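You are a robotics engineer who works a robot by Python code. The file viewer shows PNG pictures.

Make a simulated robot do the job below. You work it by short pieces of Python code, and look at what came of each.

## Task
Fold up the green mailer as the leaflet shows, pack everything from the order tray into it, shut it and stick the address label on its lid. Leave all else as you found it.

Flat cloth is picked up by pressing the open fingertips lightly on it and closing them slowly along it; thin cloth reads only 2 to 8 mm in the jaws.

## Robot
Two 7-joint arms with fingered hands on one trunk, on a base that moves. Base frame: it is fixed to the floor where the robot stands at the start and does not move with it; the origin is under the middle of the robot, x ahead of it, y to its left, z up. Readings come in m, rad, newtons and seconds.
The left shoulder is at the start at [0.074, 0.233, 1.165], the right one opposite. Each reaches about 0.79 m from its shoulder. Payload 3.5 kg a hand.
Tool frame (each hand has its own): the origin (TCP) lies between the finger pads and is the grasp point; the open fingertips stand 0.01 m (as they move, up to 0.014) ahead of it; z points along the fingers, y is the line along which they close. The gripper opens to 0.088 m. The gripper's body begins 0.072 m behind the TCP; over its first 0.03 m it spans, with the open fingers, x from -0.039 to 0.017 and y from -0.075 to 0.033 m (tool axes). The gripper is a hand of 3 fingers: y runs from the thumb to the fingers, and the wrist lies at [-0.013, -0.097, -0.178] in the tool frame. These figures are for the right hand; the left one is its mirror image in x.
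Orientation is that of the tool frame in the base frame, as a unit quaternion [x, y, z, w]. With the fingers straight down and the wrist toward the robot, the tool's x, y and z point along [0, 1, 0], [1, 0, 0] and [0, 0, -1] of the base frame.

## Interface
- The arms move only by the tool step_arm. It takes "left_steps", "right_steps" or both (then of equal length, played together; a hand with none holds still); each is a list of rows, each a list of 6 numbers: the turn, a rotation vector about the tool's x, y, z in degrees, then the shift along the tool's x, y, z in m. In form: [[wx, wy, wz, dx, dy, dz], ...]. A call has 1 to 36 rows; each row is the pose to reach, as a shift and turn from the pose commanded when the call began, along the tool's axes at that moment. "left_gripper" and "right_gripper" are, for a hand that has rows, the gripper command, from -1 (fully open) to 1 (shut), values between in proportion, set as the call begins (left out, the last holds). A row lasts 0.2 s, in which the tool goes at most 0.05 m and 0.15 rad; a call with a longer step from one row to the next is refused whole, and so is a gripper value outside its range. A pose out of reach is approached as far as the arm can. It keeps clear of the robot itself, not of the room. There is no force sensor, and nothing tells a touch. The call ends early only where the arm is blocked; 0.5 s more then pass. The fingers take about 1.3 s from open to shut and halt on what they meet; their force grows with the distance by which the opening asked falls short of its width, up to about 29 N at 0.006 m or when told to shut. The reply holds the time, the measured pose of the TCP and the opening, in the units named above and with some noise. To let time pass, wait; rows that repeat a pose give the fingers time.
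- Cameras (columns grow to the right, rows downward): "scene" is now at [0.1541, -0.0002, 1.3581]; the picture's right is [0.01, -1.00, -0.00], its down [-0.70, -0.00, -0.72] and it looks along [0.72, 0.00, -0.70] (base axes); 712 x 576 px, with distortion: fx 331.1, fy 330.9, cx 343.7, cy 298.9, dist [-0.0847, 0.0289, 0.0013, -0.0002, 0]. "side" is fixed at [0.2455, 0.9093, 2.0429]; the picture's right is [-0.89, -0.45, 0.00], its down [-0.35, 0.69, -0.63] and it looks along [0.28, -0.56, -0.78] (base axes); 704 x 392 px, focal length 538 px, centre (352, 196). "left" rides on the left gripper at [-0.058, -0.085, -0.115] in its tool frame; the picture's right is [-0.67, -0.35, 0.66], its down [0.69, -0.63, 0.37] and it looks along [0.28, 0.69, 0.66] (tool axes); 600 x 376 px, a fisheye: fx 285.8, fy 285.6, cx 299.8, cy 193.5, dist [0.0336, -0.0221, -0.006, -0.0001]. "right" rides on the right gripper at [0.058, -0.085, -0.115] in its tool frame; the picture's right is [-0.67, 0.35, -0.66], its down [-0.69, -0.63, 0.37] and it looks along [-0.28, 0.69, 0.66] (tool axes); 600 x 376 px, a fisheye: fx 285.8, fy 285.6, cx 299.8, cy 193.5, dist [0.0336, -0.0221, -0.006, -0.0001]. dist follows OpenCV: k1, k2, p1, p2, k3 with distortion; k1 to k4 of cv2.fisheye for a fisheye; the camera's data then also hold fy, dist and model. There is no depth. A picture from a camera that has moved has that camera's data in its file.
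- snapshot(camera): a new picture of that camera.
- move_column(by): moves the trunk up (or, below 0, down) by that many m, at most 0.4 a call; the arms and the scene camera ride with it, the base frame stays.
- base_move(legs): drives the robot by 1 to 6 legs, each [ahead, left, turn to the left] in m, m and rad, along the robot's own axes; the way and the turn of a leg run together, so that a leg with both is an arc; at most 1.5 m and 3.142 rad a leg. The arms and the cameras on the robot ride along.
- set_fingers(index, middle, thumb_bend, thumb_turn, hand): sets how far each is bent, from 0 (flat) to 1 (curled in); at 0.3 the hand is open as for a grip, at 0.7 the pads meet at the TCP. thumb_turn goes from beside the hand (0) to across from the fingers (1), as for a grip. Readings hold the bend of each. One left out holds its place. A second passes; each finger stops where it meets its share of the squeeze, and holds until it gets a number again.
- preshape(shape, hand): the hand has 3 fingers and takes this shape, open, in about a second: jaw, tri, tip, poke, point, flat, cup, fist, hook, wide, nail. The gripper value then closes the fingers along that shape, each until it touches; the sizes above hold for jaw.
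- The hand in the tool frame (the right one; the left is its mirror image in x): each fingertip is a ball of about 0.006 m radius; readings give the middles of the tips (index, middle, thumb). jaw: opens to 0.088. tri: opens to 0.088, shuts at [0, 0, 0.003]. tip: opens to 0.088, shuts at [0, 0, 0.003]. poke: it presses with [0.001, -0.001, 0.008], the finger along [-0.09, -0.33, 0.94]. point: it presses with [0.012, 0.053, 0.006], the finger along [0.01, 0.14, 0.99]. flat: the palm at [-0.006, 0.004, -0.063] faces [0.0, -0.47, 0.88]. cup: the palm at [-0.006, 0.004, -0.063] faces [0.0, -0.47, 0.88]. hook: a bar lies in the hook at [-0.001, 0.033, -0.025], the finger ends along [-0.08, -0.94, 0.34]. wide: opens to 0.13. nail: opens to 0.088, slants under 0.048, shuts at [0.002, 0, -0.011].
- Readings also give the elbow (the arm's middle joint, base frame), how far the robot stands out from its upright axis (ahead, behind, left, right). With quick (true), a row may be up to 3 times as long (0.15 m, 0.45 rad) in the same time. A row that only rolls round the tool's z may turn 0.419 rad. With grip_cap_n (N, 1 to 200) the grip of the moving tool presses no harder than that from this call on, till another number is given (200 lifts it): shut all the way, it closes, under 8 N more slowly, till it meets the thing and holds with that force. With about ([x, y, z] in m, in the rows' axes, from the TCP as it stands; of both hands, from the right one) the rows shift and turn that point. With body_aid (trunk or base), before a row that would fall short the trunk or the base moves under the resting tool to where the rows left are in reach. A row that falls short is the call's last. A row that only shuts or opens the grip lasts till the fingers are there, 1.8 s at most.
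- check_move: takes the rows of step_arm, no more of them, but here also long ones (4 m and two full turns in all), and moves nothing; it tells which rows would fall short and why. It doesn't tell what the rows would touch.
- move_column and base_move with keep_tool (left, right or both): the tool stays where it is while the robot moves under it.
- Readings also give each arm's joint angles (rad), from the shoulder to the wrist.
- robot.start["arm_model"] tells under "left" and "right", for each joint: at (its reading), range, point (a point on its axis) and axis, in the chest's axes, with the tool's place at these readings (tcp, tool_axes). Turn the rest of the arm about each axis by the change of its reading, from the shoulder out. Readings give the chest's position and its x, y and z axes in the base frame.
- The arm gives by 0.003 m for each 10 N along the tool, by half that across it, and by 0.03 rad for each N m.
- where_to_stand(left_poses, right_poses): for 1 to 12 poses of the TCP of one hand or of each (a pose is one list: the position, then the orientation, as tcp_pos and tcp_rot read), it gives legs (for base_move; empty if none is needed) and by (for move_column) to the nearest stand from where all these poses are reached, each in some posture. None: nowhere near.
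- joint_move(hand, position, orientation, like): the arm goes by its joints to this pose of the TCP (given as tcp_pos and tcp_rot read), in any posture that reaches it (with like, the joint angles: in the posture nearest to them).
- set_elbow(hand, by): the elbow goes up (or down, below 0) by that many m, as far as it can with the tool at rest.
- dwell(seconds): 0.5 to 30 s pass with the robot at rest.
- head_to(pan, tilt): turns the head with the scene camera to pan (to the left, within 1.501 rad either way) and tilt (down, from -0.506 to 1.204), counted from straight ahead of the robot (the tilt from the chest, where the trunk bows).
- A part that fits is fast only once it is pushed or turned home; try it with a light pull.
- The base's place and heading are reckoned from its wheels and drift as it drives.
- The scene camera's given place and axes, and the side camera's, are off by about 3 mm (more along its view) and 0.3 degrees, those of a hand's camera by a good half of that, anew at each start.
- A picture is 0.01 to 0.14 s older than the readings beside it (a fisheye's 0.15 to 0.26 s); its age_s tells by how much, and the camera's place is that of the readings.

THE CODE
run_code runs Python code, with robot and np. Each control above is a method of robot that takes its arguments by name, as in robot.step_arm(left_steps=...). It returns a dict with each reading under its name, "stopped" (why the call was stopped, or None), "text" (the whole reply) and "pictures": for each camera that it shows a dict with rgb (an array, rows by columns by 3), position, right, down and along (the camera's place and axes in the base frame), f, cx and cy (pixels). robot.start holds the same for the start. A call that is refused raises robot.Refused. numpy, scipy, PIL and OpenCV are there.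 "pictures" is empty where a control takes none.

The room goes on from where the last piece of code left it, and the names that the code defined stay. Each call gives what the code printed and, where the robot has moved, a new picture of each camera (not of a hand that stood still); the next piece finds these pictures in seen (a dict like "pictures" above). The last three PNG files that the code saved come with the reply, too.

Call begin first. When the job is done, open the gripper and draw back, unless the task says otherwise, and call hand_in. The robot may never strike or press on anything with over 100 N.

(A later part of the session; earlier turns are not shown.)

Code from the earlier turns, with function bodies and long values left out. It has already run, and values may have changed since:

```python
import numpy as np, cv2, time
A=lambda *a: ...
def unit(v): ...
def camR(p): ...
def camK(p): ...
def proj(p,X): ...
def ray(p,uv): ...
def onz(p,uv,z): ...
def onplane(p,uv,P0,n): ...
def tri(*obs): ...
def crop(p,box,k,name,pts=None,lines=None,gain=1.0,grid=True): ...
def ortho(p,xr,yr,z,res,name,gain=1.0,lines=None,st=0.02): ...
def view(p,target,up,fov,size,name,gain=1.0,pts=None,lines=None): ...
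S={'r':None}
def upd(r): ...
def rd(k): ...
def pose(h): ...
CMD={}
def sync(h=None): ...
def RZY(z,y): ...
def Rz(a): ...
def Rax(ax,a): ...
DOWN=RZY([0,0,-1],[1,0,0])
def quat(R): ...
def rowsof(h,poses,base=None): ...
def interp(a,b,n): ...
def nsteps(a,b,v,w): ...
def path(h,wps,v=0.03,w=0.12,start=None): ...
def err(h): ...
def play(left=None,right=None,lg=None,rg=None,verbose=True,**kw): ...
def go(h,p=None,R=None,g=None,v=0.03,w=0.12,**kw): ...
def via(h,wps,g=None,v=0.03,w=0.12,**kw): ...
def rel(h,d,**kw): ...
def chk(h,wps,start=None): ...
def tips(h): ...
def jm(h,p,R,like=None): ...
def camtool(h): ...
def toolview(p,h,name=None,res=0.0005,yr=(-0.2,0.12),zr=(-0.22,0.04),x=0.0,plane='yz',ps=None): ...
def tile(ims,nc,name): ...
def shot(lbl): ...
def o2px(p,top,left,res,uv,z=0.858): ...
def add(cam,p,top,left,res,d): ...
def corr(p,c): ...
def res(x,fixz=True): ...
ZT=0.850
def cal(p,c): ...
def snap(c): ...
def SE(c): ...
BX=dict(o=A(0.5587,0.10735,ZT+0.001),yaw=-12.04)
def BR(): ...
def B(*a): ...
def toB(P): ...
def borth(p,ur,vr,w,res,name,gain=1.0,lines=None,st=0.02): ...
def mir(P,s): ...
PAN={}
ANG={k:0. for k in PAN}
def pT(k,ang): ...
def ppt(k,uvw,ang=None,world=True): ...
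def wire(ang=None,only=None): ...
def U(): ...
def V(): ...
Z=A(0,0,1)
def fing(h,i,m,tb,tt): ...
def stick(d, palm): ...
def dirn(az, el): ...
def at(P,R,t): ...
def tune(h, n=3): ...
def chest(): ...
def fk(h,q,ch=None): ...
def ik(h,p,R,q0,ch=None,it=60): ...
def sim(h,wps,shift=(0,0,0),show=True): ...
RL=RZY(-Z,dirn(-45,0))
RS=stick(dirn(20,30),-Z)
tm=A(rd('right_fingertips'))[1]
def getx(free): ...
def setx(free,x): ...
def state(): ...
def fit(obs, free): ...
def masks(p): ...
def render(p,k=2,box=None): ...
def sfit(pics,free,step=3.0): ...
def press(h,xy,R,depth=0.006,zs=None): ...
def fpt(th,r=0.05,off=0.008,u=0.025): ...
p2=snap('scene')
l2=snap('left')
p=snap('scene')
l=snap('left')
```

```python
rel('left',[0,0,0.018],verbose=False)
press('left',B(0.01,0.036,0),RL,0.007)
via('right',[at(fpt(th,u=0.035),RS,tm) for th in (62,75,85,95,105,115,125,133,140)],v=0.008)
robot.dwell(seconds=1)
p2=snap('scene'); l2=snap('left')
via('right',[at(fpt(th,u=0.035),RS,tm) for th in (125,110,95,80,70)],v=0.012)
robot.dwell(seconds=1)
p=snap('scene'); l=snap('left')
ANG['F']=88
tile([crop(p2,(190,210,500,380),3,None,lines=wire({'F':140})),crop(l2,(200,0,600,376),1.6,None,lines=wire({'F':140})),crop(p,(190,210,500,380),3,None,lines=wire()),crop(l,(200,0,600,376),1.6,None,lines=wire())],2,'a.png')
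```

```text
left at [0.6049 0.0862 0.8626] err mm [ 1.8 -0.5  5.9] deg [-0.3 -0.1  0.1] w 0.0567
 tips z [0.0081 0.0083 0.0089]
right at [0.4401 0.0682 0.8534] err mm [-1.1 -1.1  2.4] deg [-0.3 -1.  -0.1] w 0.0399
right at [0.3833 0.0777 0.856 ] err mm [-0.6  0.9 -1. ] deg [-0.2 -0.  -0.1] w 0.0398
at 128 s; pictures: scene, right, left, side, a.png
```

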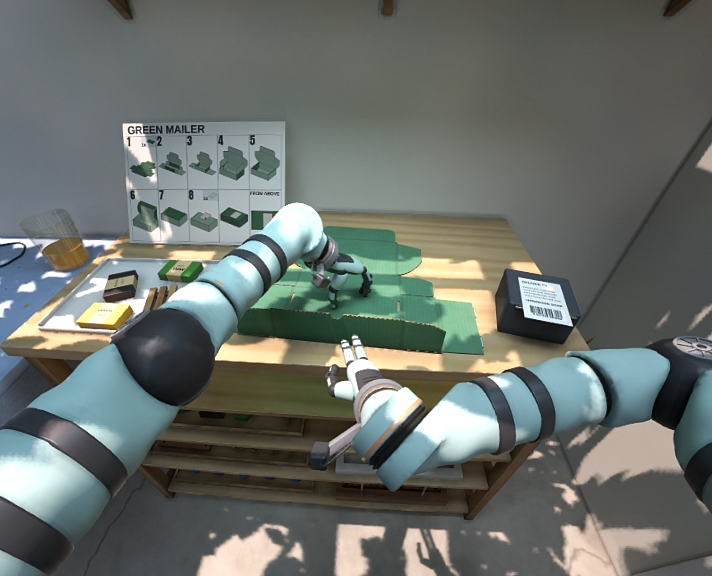

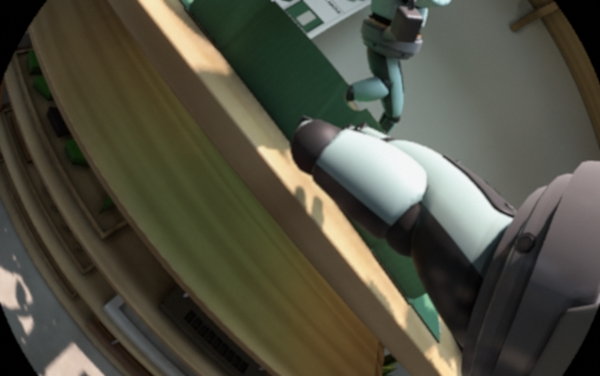

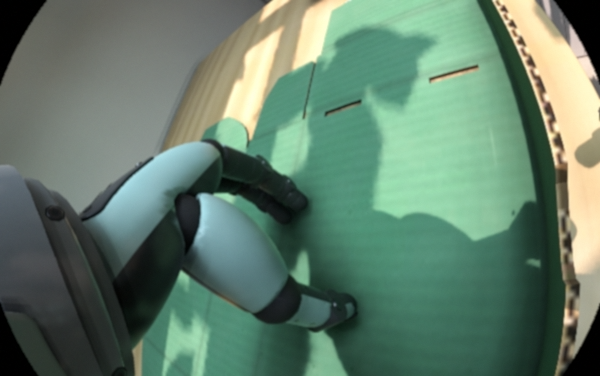

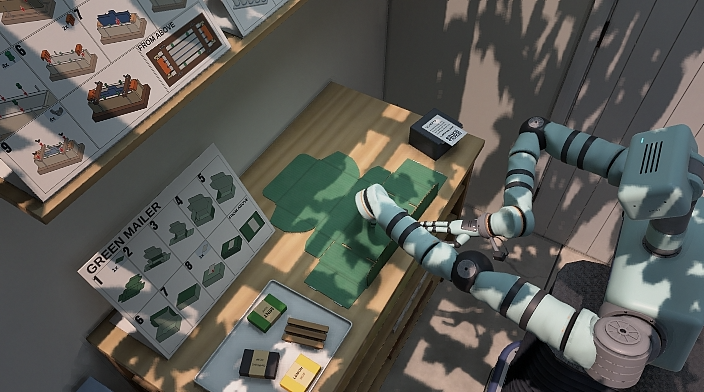

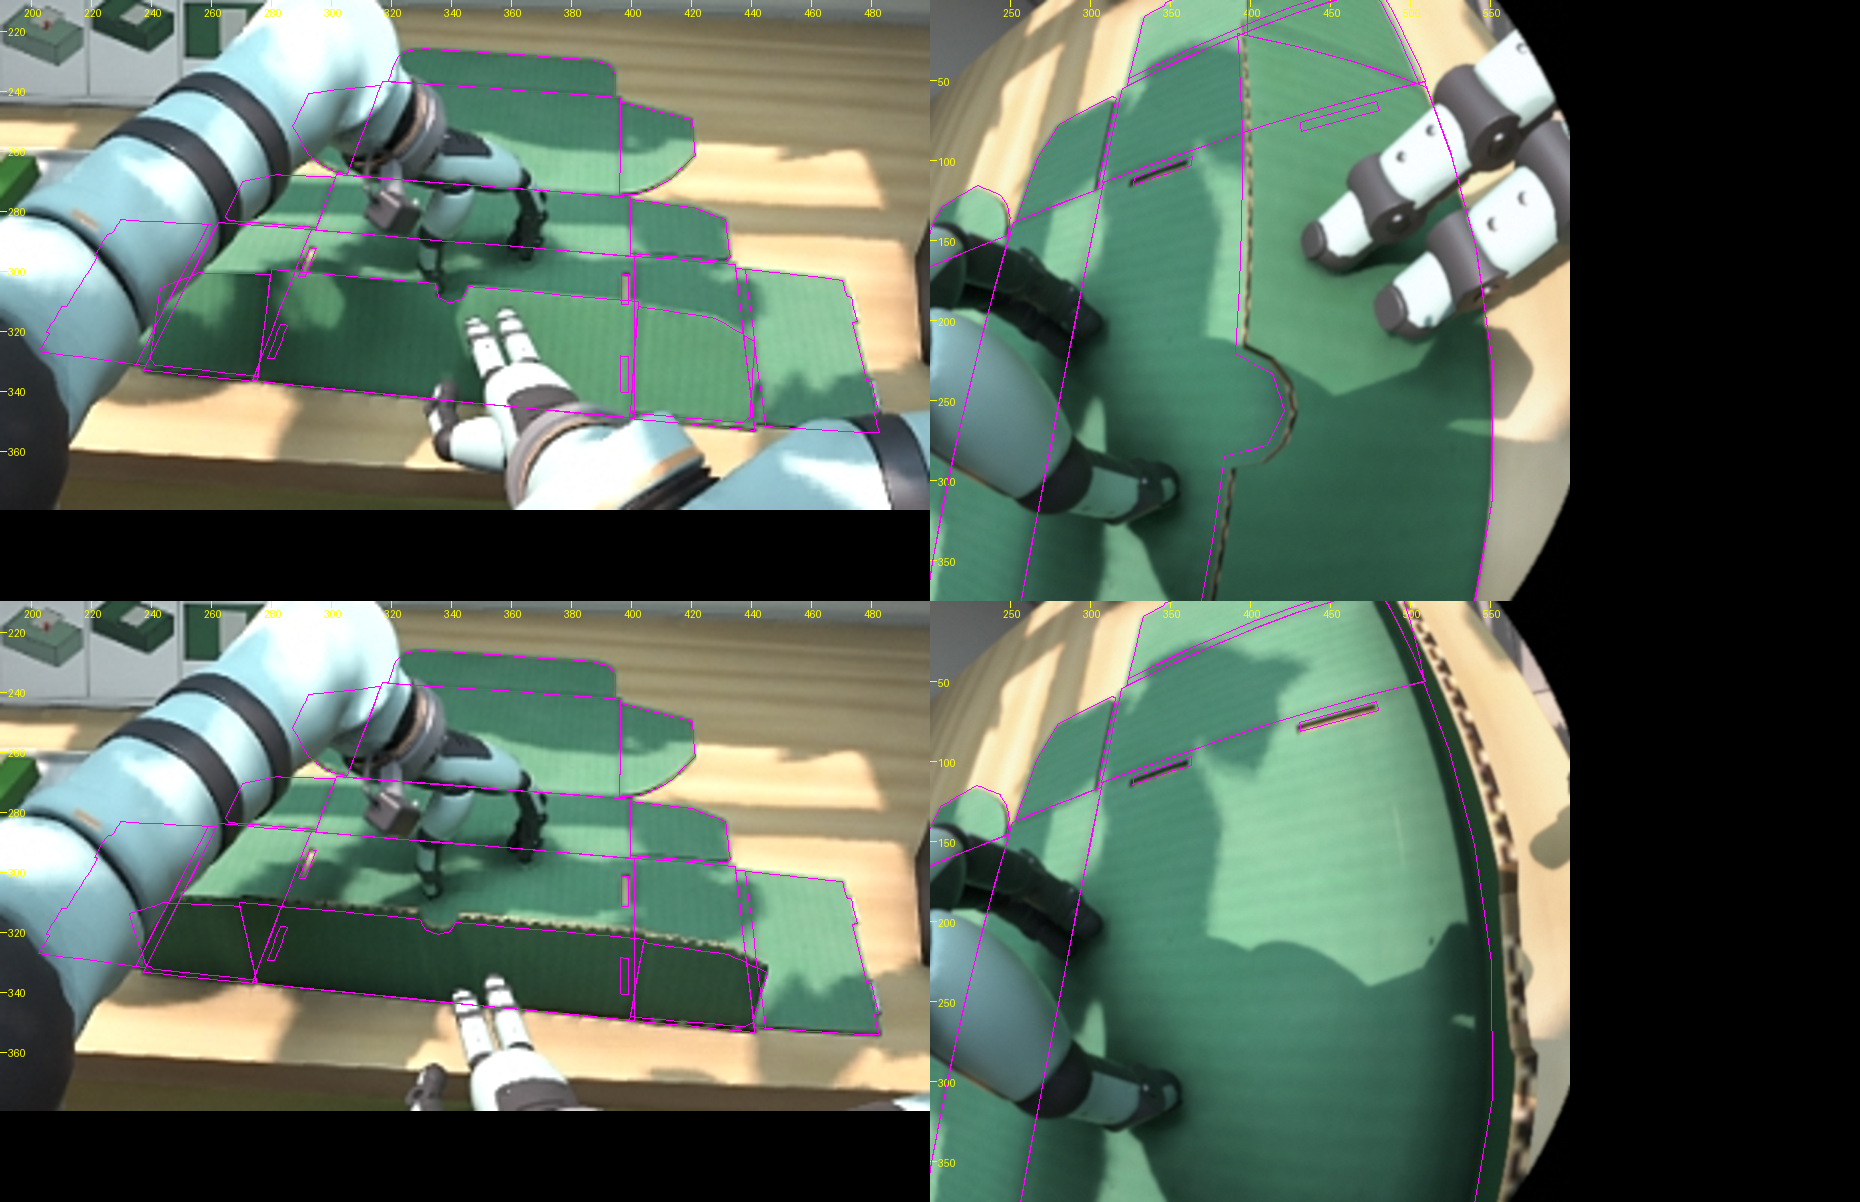

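```python
go('right',*at(B(0.10,-0.15,0.07),RS,tm))
go('right',A(0.40,-0.15,1.00),stick(dirn(20,45),-Z))
rel('left',[0,0,0.10])
go('left',A(0.47,0.36,1.03),RZY(-Z,dirn(-20,0)),g=-0.3)
robot.dwell(seconds=0.5)
p=snap('scene'); l=snap('left'); r_=snap('right')
sfit([p,l,r_],['x','y','yaw'])
ortho(p,(0.38,1.0),(-0.42,0.72),ZT,0.0008,'a.png',lines=wire());
tile([crop(r_,(0,0,600,376),1.6,None,lines=wire()),crop(l,(0,0,600,376),1.6,None,lines=wire())],2,'b.png')
crop(p,(470,250,620,370),6,'c.png',gain=1.6);
```

```text
right at [0.3244 0.0206 0.8817] err mm [-0.6  1.5 -1. ] deg [-0.2 -0.  -0.1] w 0.0402
right at [ 0.3986 -0.148   0.9999] err mm [-1.4  2.  -0.1] deg [ 0.  -0.2  0.1] w 0.0401
left at [0.6068 0.0867 0.9553] err mm [ 3.7 -0.  -1.4] deg [-0.1  0.2  0. ] w 0.0559
left at [0.4722 0.3609 1.0286] err mm [ 2.2  0.9 -1.4] deg [-0.2  0.1 -0.4] w 0.0559
o [0.5712 0.1022 0.851 ] yaw -7.3 F=88
at 137 s; pictures: scene, right, left, side, a.png, b.png, c.png
```

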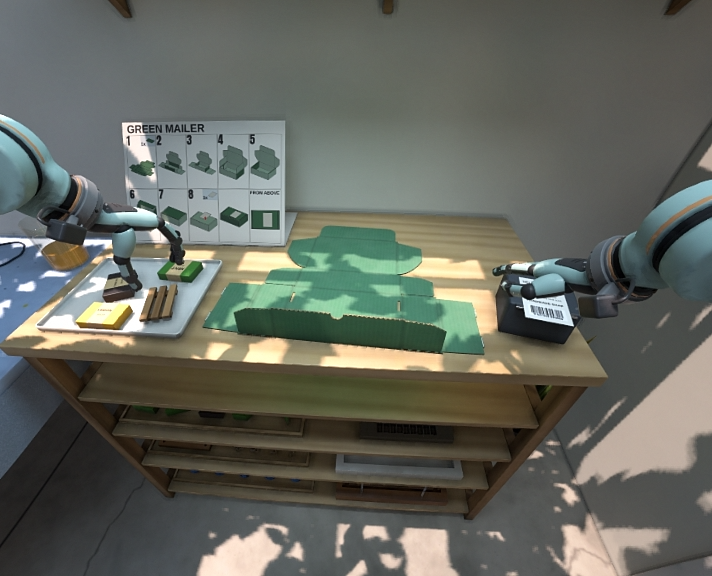

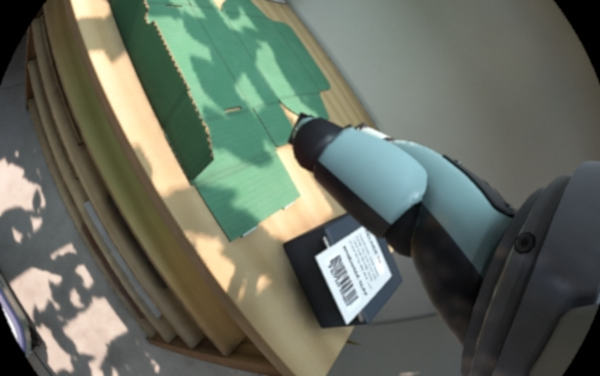

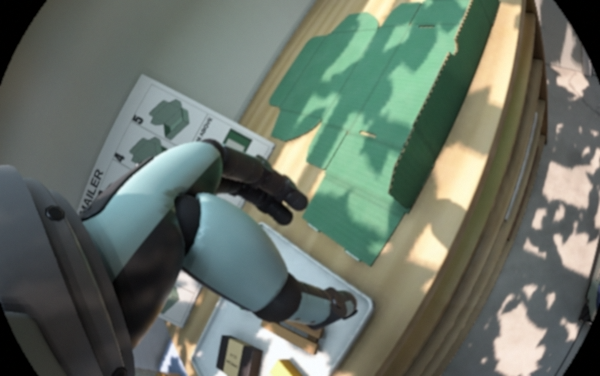

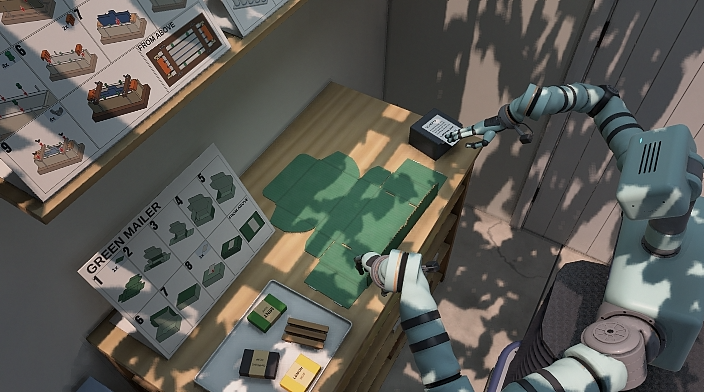

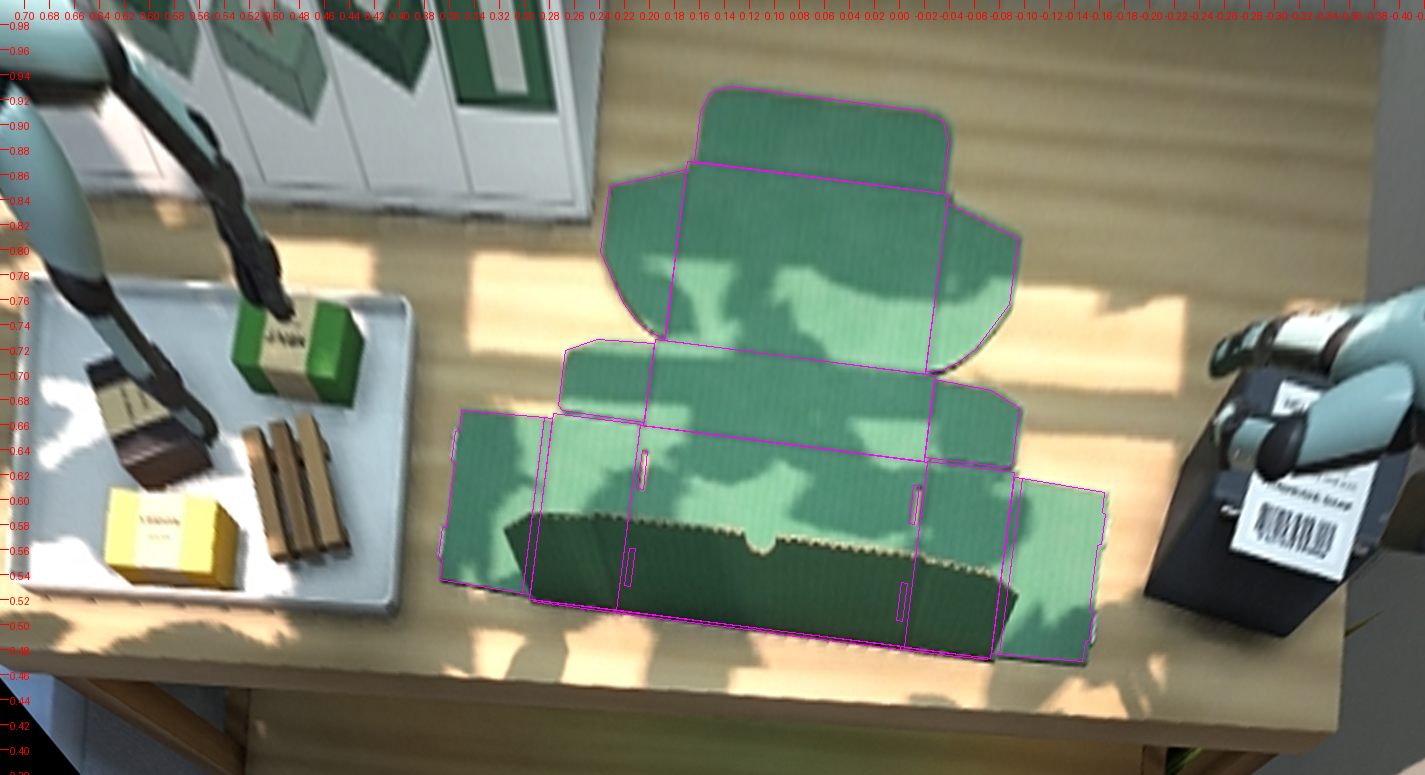

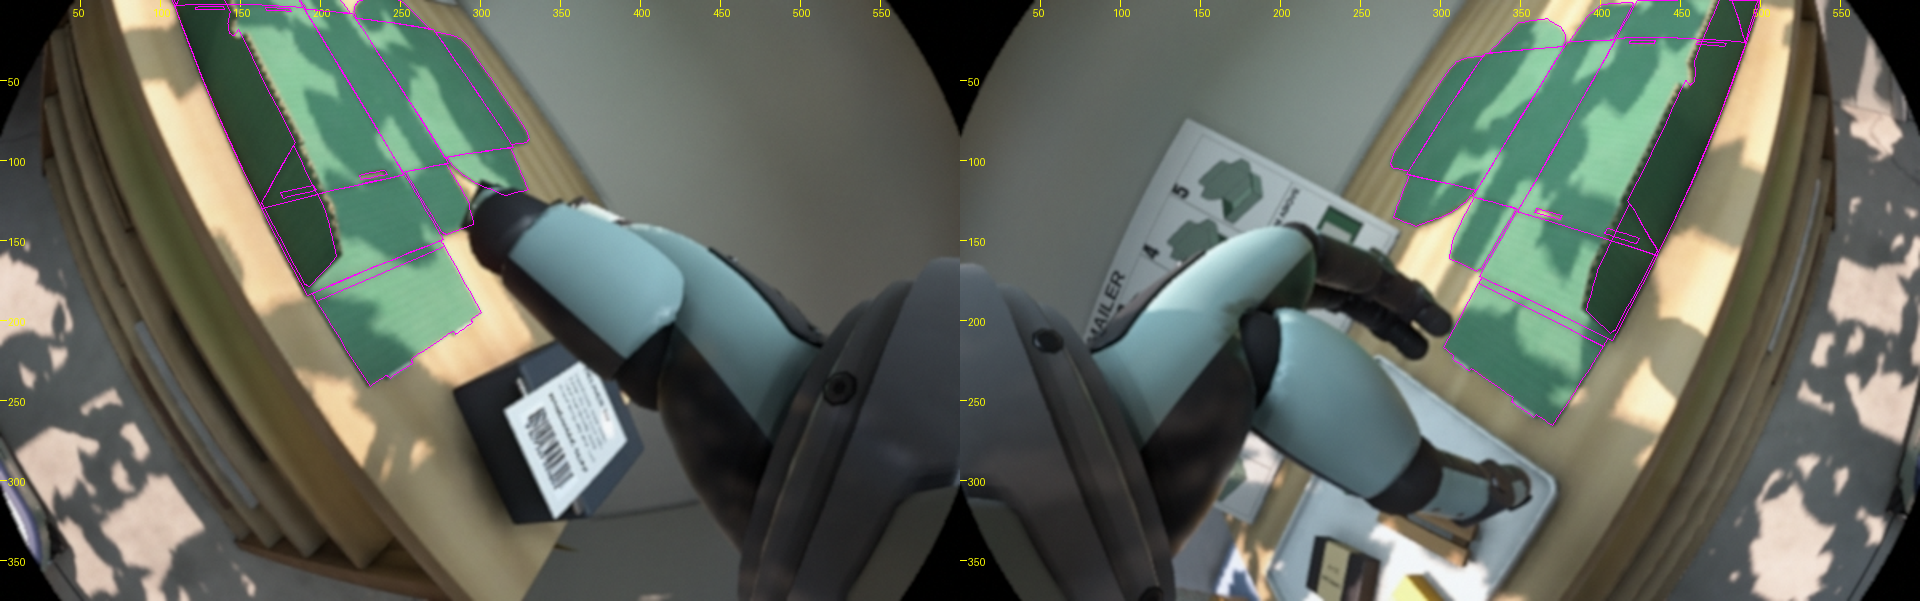

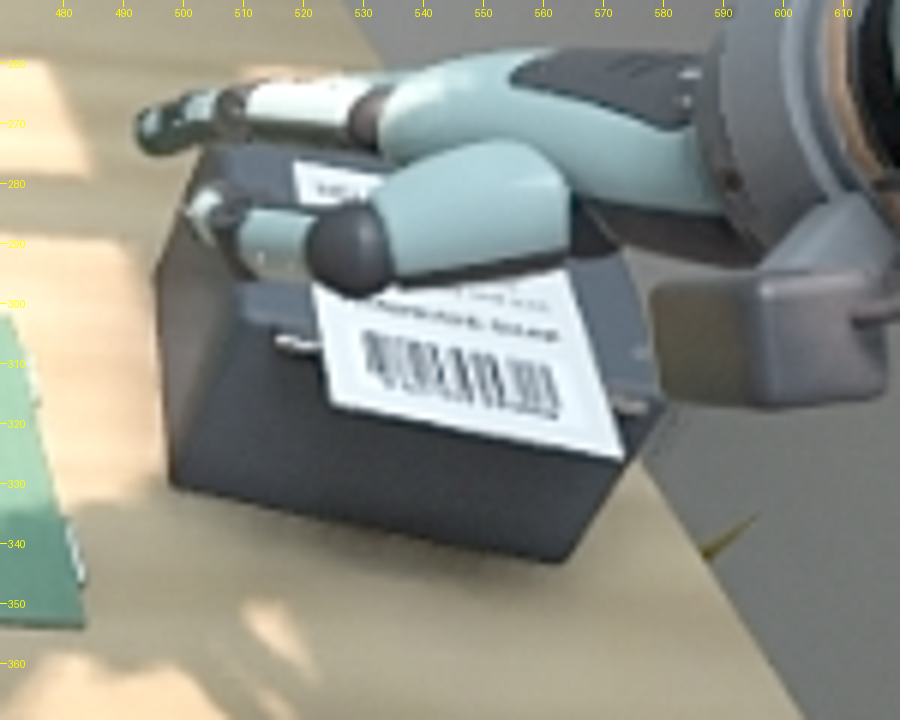

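```python
ANG['F']=89
OBS={'tray':[(0.51,0.393),(0.76,0.383),(0.775,0.70),(0.525,0.71)],'leaf':[(0.822,0.247),(0.985,0.236),(1.0,0.67),(0.845,0.68)],
 'disp':[(0.523,-0.196),(0.618,-0.224),(0.586,-0.335),(0.49,-0.307)],'wall':[(0.975,-0.5),(1.01,0.8),(1.2,0.8),(1.2,-0.5)]}
def edgex(y): return 0.432+0.0475*y
def polydist(P,poly):
    poly=A(poly); d=np.full(len(P),9.); sg=[]
    for a,b in zip(poly,np.roll(poly,-1,0)):
        e=b-a; t=np.clip((P-a)@e/(e@e),0,1); d=np.minimum(d,np.linalg.norm(P-a-t[:,None]*e,axis=1)); sg.append((P-a)@A(-e[1],e[0])>0)
    sg=np.array(sg); ins=sg.all(0)|(~sg).all(0); return np.where(ins,-d,d)
def outline():
    Q=[]
    for k,v in PAN.items():
        L=ppt(k,v[3]+v[3][:1],world=False)
        for a,b in zip(L[:-1],L[1:]): Q+=list(np.linspace(a,b,max(2,int(np.linalg.norm(b-a)/0.01))))
    return A(Q)
def clear(st,Q):
    R=Rz(st[2])@np.array([[0,1,0],[-1,0,0],[0,0,1.]]); P=(Q@R.T)[:,:2]+A(st[:2])
    return {k:round(float(polydist(P,o).min()),3) for k,o in OBS.items()}
Q=outline()
for yaw in range(-10,-91,-10):
    best=[]
    for x in np.arange(0.48,0.66,0.01):
        for y in np.arange(0.04,0.26,0.01):
            c=clear((x,y,yaw),Q); best.append((min(c.values()),round(x,2),round(y,2)))
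    best.sort(reverse=True); print(yaw,[tuple(map(float,b)) for b in best[:4]], [tuple(map(float,b)) for b in best if b[1]==0.5][:1],[tuple(map(float,b)) for b in best if b[1]==0.55][:1])
```

```text
-10 [(0.032, 0.58, 0.09), (0.032, 0.48, 0.1), (0.03, 0.6, 0.09), (0.03, 0.59, 0.09)] [(0.029, 0.5, 0.1)] [(0.024, 0.55, 0.1)]
-20 [(0.053, 0.49, 0.07), (0.053, 0.48, 0.07), (0.046, 0.49, 0.08), (0.046, 0.49, 0.06)] [(0.045, 0.5, 0.08)] [(0.023, 0.55, 0.1)]
-30 [(0.051, 0.53, 0.08), (0.05, 0.54, 0.08), (0.049, 0.54, 0.07), (0.049, 0.52, 0.08)] [(0.042, 0.5, 0.09)] [(0.046, 0.55, 0.08)]
-40 [(0.043, 0.56, 0.1), (0.039, 0.55, 0.1), (0.038, 0.56, 0.09), (0.035, 0.57, 0.08)] [(0.031, 0.5, 0.11)] [(0.039, 0.55, 0.1)]
-50 [(0.036, 0.54, 0.13), (0.033, 0.53, 0.13), (0.03, 0.55, 0.13), (0.03, 0.52, 0.13)] [(0.028, 0.5, 0.14)] [(0.03, 0.55, 0.13)]
-60 [(0.036, 0.53, 0.16), (0.034, 0.52, 0.16), (0.031, 0.54, 0.15), (0.031, 0.51, 0.16)] [(0.028, 0.5, 0.16)] [(0.028, 0.55, 0.14)]
-70 [(0.035, 0.52, 0.19), (0.032, 0.53, 0.19), (0.032, 0.51, 0.19), (0.032, 0.5, 0.2)] [(0.032, 0.5, 0.2)] [(0.021, 0.55, 0.17)]
-80 [(0.055, 0.48, 0.21), (0.053, 0.49, 0.21), (0.052, 0.49, 0.22), (0.052, 0.48, 0.22)] [(0.051, 0.5, 0.22)] [(0.019, 0.55, 0.19)]
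-90 [(0.074, 0.48, 0.23), (0.071, 0.49, 0.24), (0.071, 0.48, 0.24), (0.07, 0.49, 0.23)] [(0.061, 0.5, 0.25)] [(0.014, 0.55, 0.17)]
at 137 s; pictures: none, as the robot has not moved
```

```python
def BRof(yaw): return Rz(yaw)@np.array([[0,1,0],[-1,0,0],[0,0,1.]])
PATH=[(0.555,0.097,-10),(0.54,0.09,-15),(0.52,0.08,-25),(0.53,0.09,-33),(0.545,0.105,-40),(0.535,0.13,-50),(0.525,0.16,-60),(0.51,0.19,-70),(0.49,0.21,-80)]
for st in PATH: print(st,clear(st,Q))
gp=A(-0.028,-0.0745,0.038)
def hold_pose(st,gp=gp): return (A(st[0],st[1],ZT+0.001)+BRof(st[2])@gp, Rz(st[2])@DOWN)
st0=(BX['o'][0],BX['o'][1],BX['yaw'])
P,R=hold_pose(st0)
print(chk('left',[(P+0.07*Z,R),(P,R)]+[hold_pose(s) for s in PATH]))
go('left',P+0.07*Z,R,g=0.2)
tune('left')
go('left',P,R,v=0.015)
go('left',g=1,grip_cap_n=25); go('left')
print(rd('left_fingertips'),toB(tips('left')))
```

```text
(0.555, 0.097, -10) {'tray': 0.027, 'leaf': 0.029, 'disp': 0.032, 'wall': 0.076}
(0.54, 0.09, -15) {'tray': 0.034, 'leaf': 0.06, 'disp': 0.02, 'wall': 0.09}
(0.52, 0.08, -25) {'tray': 0.047, 'leaf': 0.114, 'disp': 0.051, 'wall': 0.116}
(0.53, 0.09, -33) {'tray': 0.044, 'leaf': 0.095, 'disp': 0.05, 'wall': 0.117}
(0.545, 0.105, -40) {'tray': 0.039, 'leaf': 0.059, 'disp': 0.041, 'wall': 0.117}
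(0.535, 0.13, -50) {'tray': 0.037, 'leaf': 0.045, 'disp': 0.034, 'wall': 0.157}
(0.525, 0.16, -60) {'tray': 0.036, 'leaf': 0.042, 'disp': 0.035, 'wall': 0.19}
(0.51, 0.19, -70) {'tray': 0.041, 'leaf': 0.05, 'disp': 0.032, 'wall': 0.217}
(0.49, 0.21, -80) {'tray': 0.062, 'leaf': 0.071, 'disp': 0.053, 'wall': 0.236}
every row is in reach
left fingertips at the last pose, as now bent (base frame): [[0.506, 0.254, 0.885], [0.52, 0.257, 0.885], [0.499, 0.323, 0.886]]
left at [0.4976 0.1383 0.9593] err mm [-3.2 -1.1  0.3] deg [ 0.1  0.2 -0.2] w 0.0354
tune left [-2.2 -0.7 -0.4] [ 0.09  0.18 -0.18]
left at [0.5032 0.1417 0.8904] err mm [2.4 2.3 1.4] deg [-0.2 -0.1 -0.1] w 0.0354
left at [0.5031 0.1415 0.8908] err mm [2.3 2.1 1.8] deg [-0.3 -0.1 -0.1] w 0.0003
left at [0.5032 0.1416 0.8904] err mm [2.4 2.2 1.4] deg [-0.3 -0.1 -0.2] w 0.0
[[-0.0045, 0.0029, 0.0017], [0.0103, 0.0025, 0.0024], [-0.0003, -0.0067, 0.002]] [[-0.0259 -0.0695  0.0377]
 [-0.0407 -0.0699  0.037 ]
 [-0.0301 -0.0791  0.0374]]
at 144 s; pictures: scene, left, side
```

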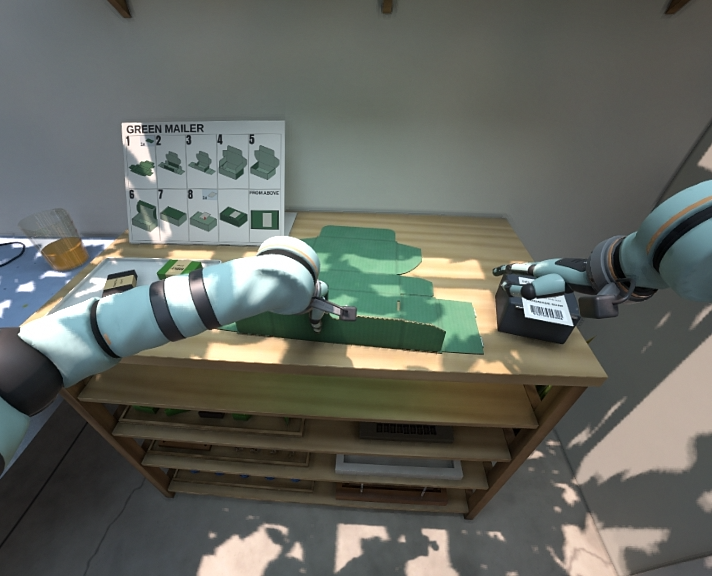

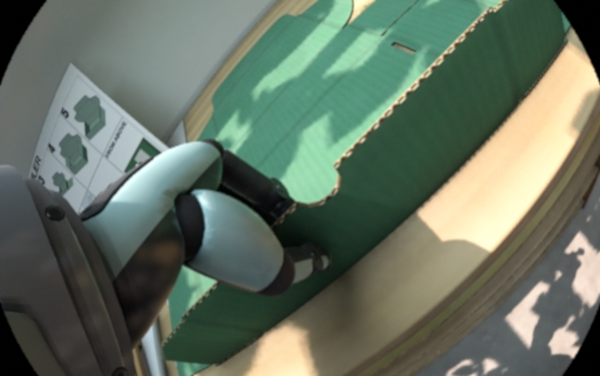

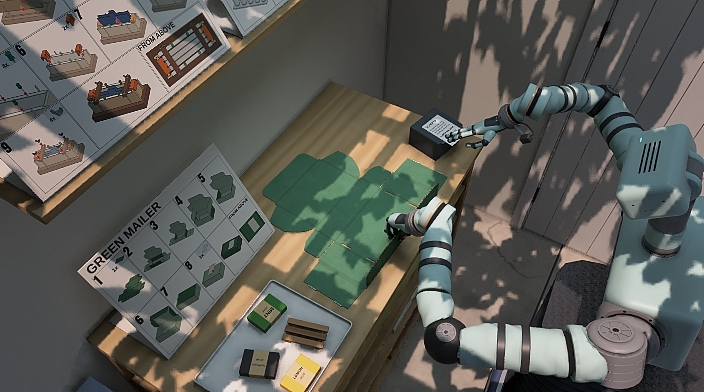

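```python
def setst(st): BX['o']=A(st[0],st[1],ZT+0.001); BX['yaw']=st[2]
def look(cams=('scene',),free=('x','y','yaw'),name='a.png',box=(150,170,600,450),k=2.5,wait=0.5):
    global PIC
    if wait: upd(robot.dwell(seconds=wait))
    PIC={c:snap(c) for c in cams}
    if free: sfit([PIC[c] for c in cams if c!='side'],list(free))
    ims=[crop(p,box,k,None,lines=wire()) if c=='scene' else crop(p,(0,0,600,376),1.8,None,lines=wire()) if c!='side' else crop(p,(250,110,520,300),3.6,None,lines=wire(),gain=1.3) for c,p in PIC.items()]
    tile(ims,2 if len(ims)>1 else 1,name)
via('left',[hold_pose(s) for s in PATH[:3]],v=0.008,w=0.03)
setst(PATH[2]); look(('scene','left'))
print(clear((BX['o'][0],BX['o'][1],BX['yaw']),Q))
```

```text
left at [0.465  0.1367 0.8897] err mm [ 0.7 -0.2  0.7] deg [-0.4 -0.1  0.1] w 0.0
o [0.5332 0.1002 0.851 ] yaw -6.3 F=89
{'tray': 0.026, 'leaf': 0.016, 'disp': 0.034, 'wall': 0.1}
at 147 s; pictures: scene, left, side
```

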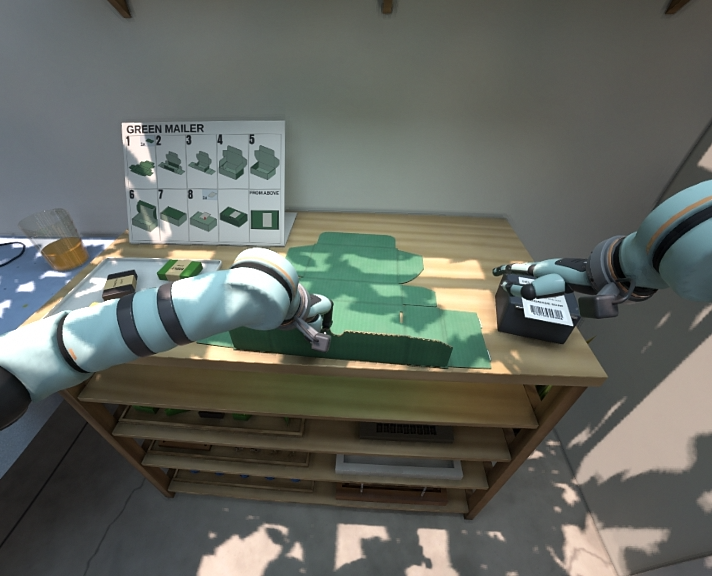

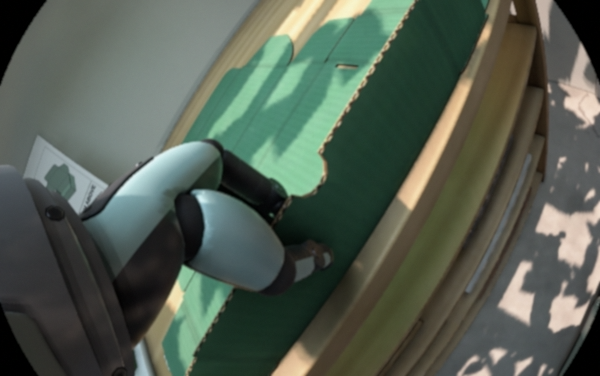

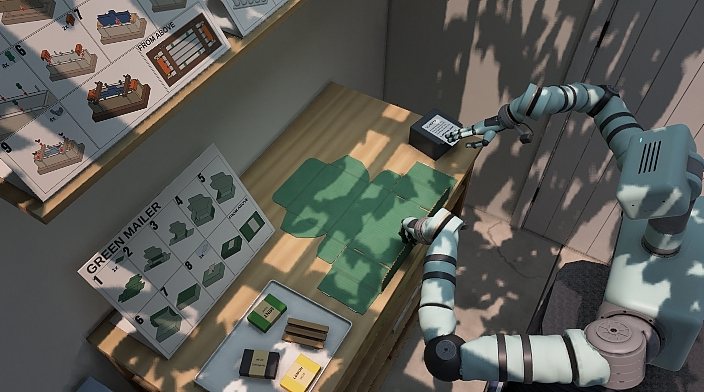

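```python
def look(cams=('scene',),free=('x','y','yaw'),name='a.png',box=(170,170,550,430),k=2.5,wait=0.5):
    global PIC
    if wait: upd(robot.dwell(seconds=wait))
    PIC={c:snap(c) for c in cams}
    if free: sfit([PIC[c] for c in cams if c!='side'],list(free))
    ims=[crop(p,box,k,None,lines=wire()) if c=='scene' else crop(p,(0,0,600,376),1.58,None,lines=wire()) if c!='side' else crop(p,(250,110,520,300),3.5,None,lines=wire(),gain=1.3) for c,p in PIC.items()]
    tile(ims,2 if len(ims)>1 else 1,name)
go('left',g=0.2); go('left',verbose=False)
rel('left',[0,0,0.06],v=0.015)
look(('scene','left'))
RL=RZY(-Z,dirn(0,0))
go('left',B(0,0.02,0.10),RL,g=-1)
press('left',B(0,0.02,0),RL,0.004)
def grabrel(h):
    p,R=CMD[h]; return (BR().T@(p-BX['o']),BR().T@R)
def carried(st,g): return (A(st[0],st[1],ZT+0.001)+BRof(st[2])@g[0],BRof(st[2])@g[1])
G=grabrel('left')
via('left',[carried(s,G) for s in [(0.53,0.095,-10),(0.525,0.088,-16)]],v=0.006,w=0.02)
setst((0.525,0.088,-12)); look(('scene','left'))
```

```text
left at [0.4656 0.1381 0.8893] err mm [1.3 1.2 0.3] deg [-0.3  0.1  0.1] w 0.0364
left at [0.4654 0.1371 0.9468] err mm [ 1.1  0.2 -2.2] deg [-0.3  0.1  0.1] w 0.0365
o [0.5337 0.1018 0.851 ] yaw -6.5 F=89
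left at [0.5567 0.1011 0.9522] err mm [3.1 1.6 1.2] deg [-0.2  0.3  0. ] w 0.087
left at [0.5562 0.0987 0.861 ] err mm [ 2.6 -0.8  2.5] deg [-0.3 -0.6  0. ] w 0.0873
 tips z [0.0076 0.0067 0.0085]
left at [0.5455 0.083  0.8611] err mm [1.3 0.5 2.6] deg [ 0.  -0.6  0.5] w 0.0818
o [0.5303 0.0926 0.851 ] yaw -7.8 F=89
at 158 s; pictures: scene, left, side, a.png
```

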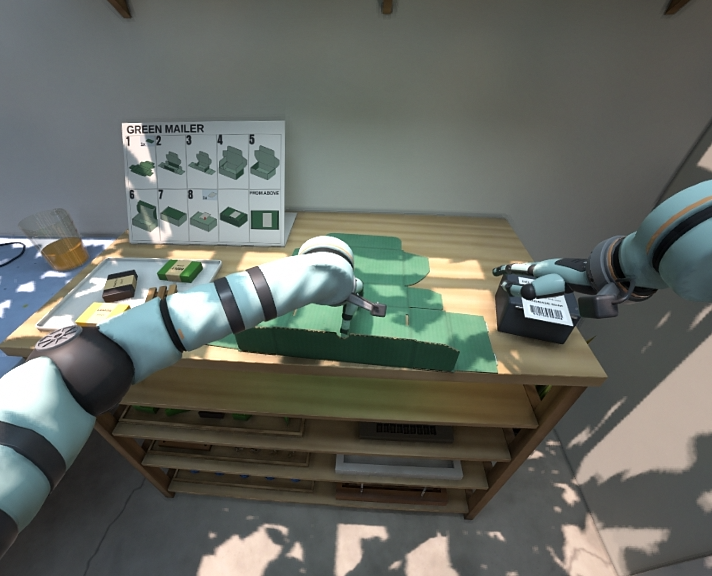

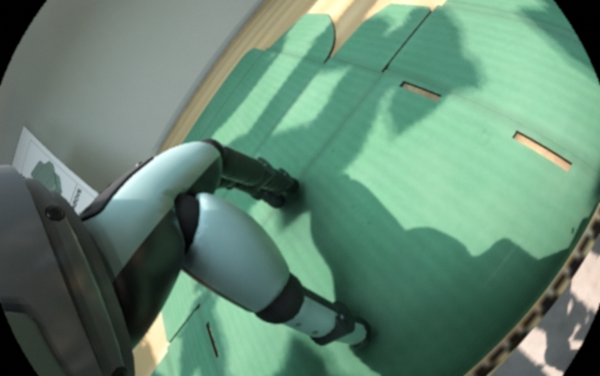

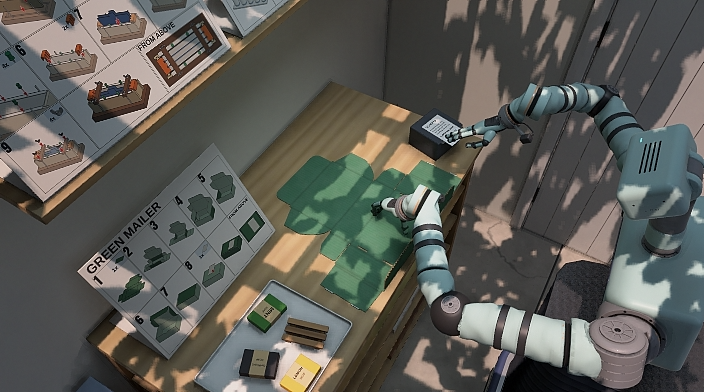

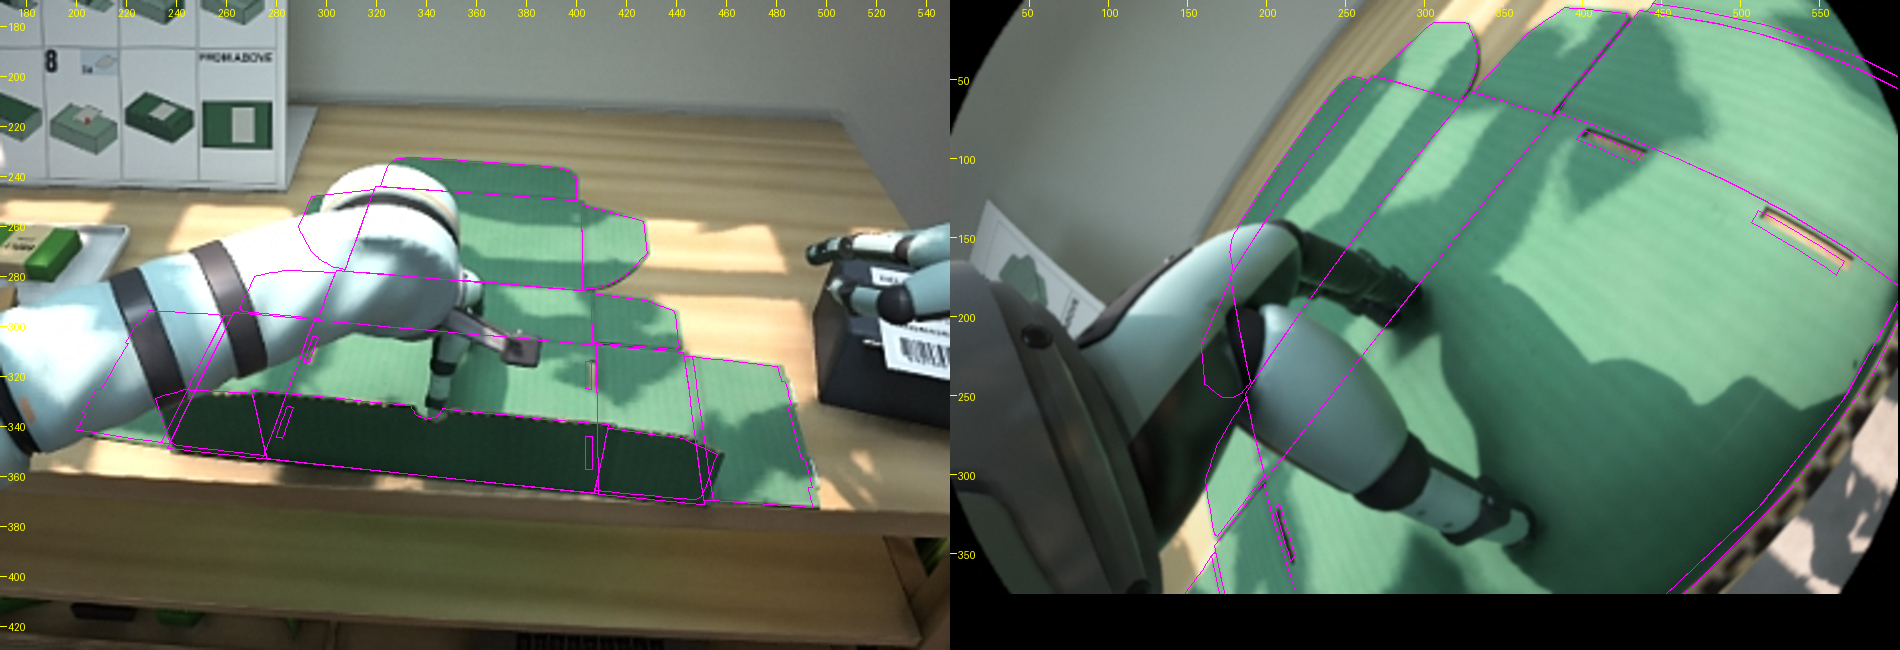

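```python
p_,R_=CMD['left']
R2=R_@Rax([1,0,0],-1.5)
print((A(rd('left_fingertips'))@R2.T)[:,2],(A(rd('left_fingertips'))@R_.T)[:,2])
go('left',p_-0.003*Z,R2); print(tips('left')[:,2]-ZT,rd('left_fingertips'))
st0=(BX['o'][0],BX['o'][1],BX['yaw'])
G=grabrel('left')
via('left',[carried(s,G) for s in [(0.525,0.088,-16)]],v=0.006,w=0.015)
print(tips('left')[:,2]-ZT,rd('left_fingertips'))
setst((0.525,0.088,-12)); look(('scene','left'))
```

```text
[-0.0009 -0.0018 -0.0024] [-0.0022 -0.0031 -0.0011]
left at [0.5476 0.0827 0.8607] err mm [3.4 0.2 5.2] deg [-0.1 -0.2  0.2] w 0.0813
[0.01   0.0091 0.0081] [[-0.005, 0.0494, 0.0022], [0.0091, 0.0498, 0.0031], [-0.0007, -0.0501, 0.0011]]
left at [0.5401 0.0764 0.8608] err mm [2.8 0.4 5.3] deg [-0.2  0.   0.2] w 0.077
[0.0099 0.0084 0.0083] [[-0.005, 0.0494, 0.0022], [0.0088, 0.0495, 0.0037], [-0.0005, -0.0479, 0.0012]]
o [0.5247 0.0898 0.851 ] yaw -6.8 F=89
at 163 s; pictures: scene, left, side, a.png
```

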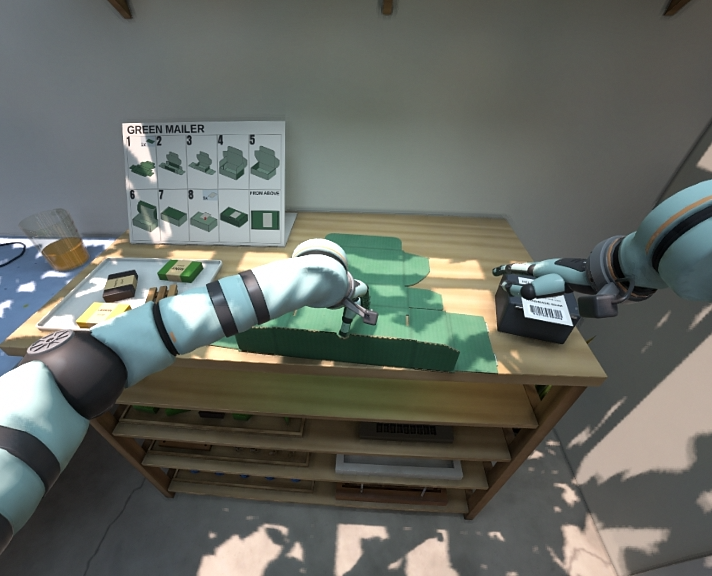

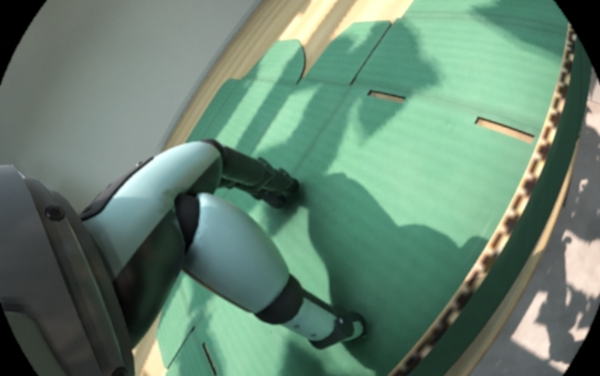

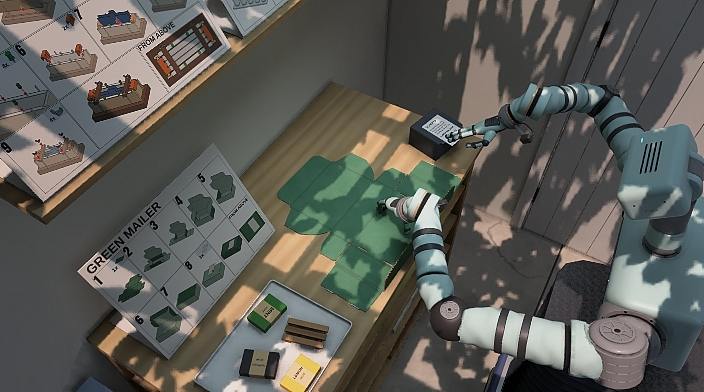

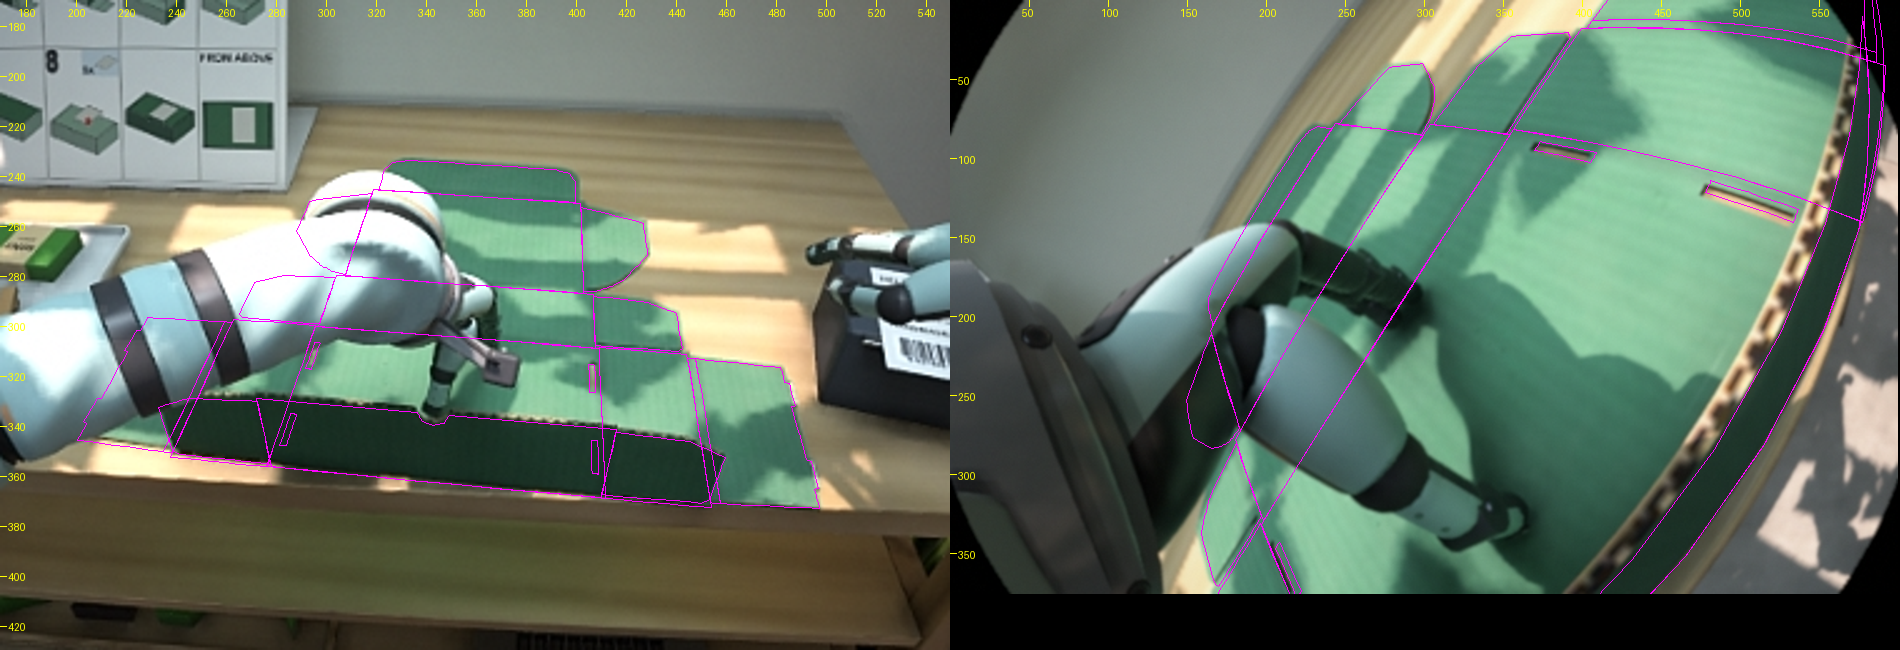

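```python
rel('left',[0,0,0.10],v=0.02)
look(('scene','left'),name='b.png')
st0=(BX['o'][0],BX['o'][1],BX['yaw'])
P,R=hold_pose(st0)
go('left',P+0.06*Z,R,g=0.2)
go('left',P,R,v=0.015)
go('left',g=1,grip_cap_n=15); go('left',verbose=False)
def wdir(az,el): a,e=np.radians(az),np.radians(el); return A(np.cos(a)*np.cos(e),np.sin(a)*np.cos(e),-np.sin(e))
RS=stick(wdir(65,55),-Z); T2=A(rd('right_fingertips'))[:2]; tp=T2.mean(0)
def steer(st,gap=0.0,u=0.10,h=0.045):
    Rb=BRof(st[2]); off=((T2-tp)@RS.T@Rb[:,1]).min()
    return at(A(st[0],st[1],ZT+0.001)+Rb@A(u,-0.0745+0.008-off+gap,h),RS,tp)
PATH=[(0.522,0.085,-15),(0.52,0.08,-25),(0.53,0.09,-33),(0.545,0.105,-40),(0.535,0.13,-50),(0.525,0.16,-60),(0.51,0.19,-70),(0.49,0.21,-80)]
print(chk('right',[steer(st0,0.01,h=0.11),steer(st0,0.01)]+[steer(s) for s in PATH]))
```

```text
left at [0.5415 0.0774 0.9556] err mm [4.2 1.4 0.1] deg [-0.4 -0.1  0.2] w 0.0874
o [0.5277 0.0912 0.851 ] yaw -7.5 F=89
left at [0.4593 0.13   0.9484] err mm [ 1.8  1.3 -0.6] deg [-0.  -0.3  0.2] w 0.0363
left at [0.46   0.1299 0.8886] err mm [ 2.5  1.2 -0.4] deg [ 0.1 -0.1  0.2] w 0.0364
left at [0.4604 0.1285 0.8885] err mm [ 2.9 -0.2 -0.5] deg [ 0.1 -0.1  0.2] w 0.0022
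right hand would fall short: row 9, 10 (row 9: the arm would meet the other arm; short by 0.031 m and 0.0 rad; the last pose is in reach with the trunk moved by 0.1 m; with body_aid the robot looks for a place from which the rows are in reach)
right fingertips at the last pose, as now bent (base frame): [[0.37, 0.258, 0.898], [0.391, 0.257, 0.893], [0.332, 0.227, 0.924]]
at 173 s; pictures: scene, left, side, b.png
```

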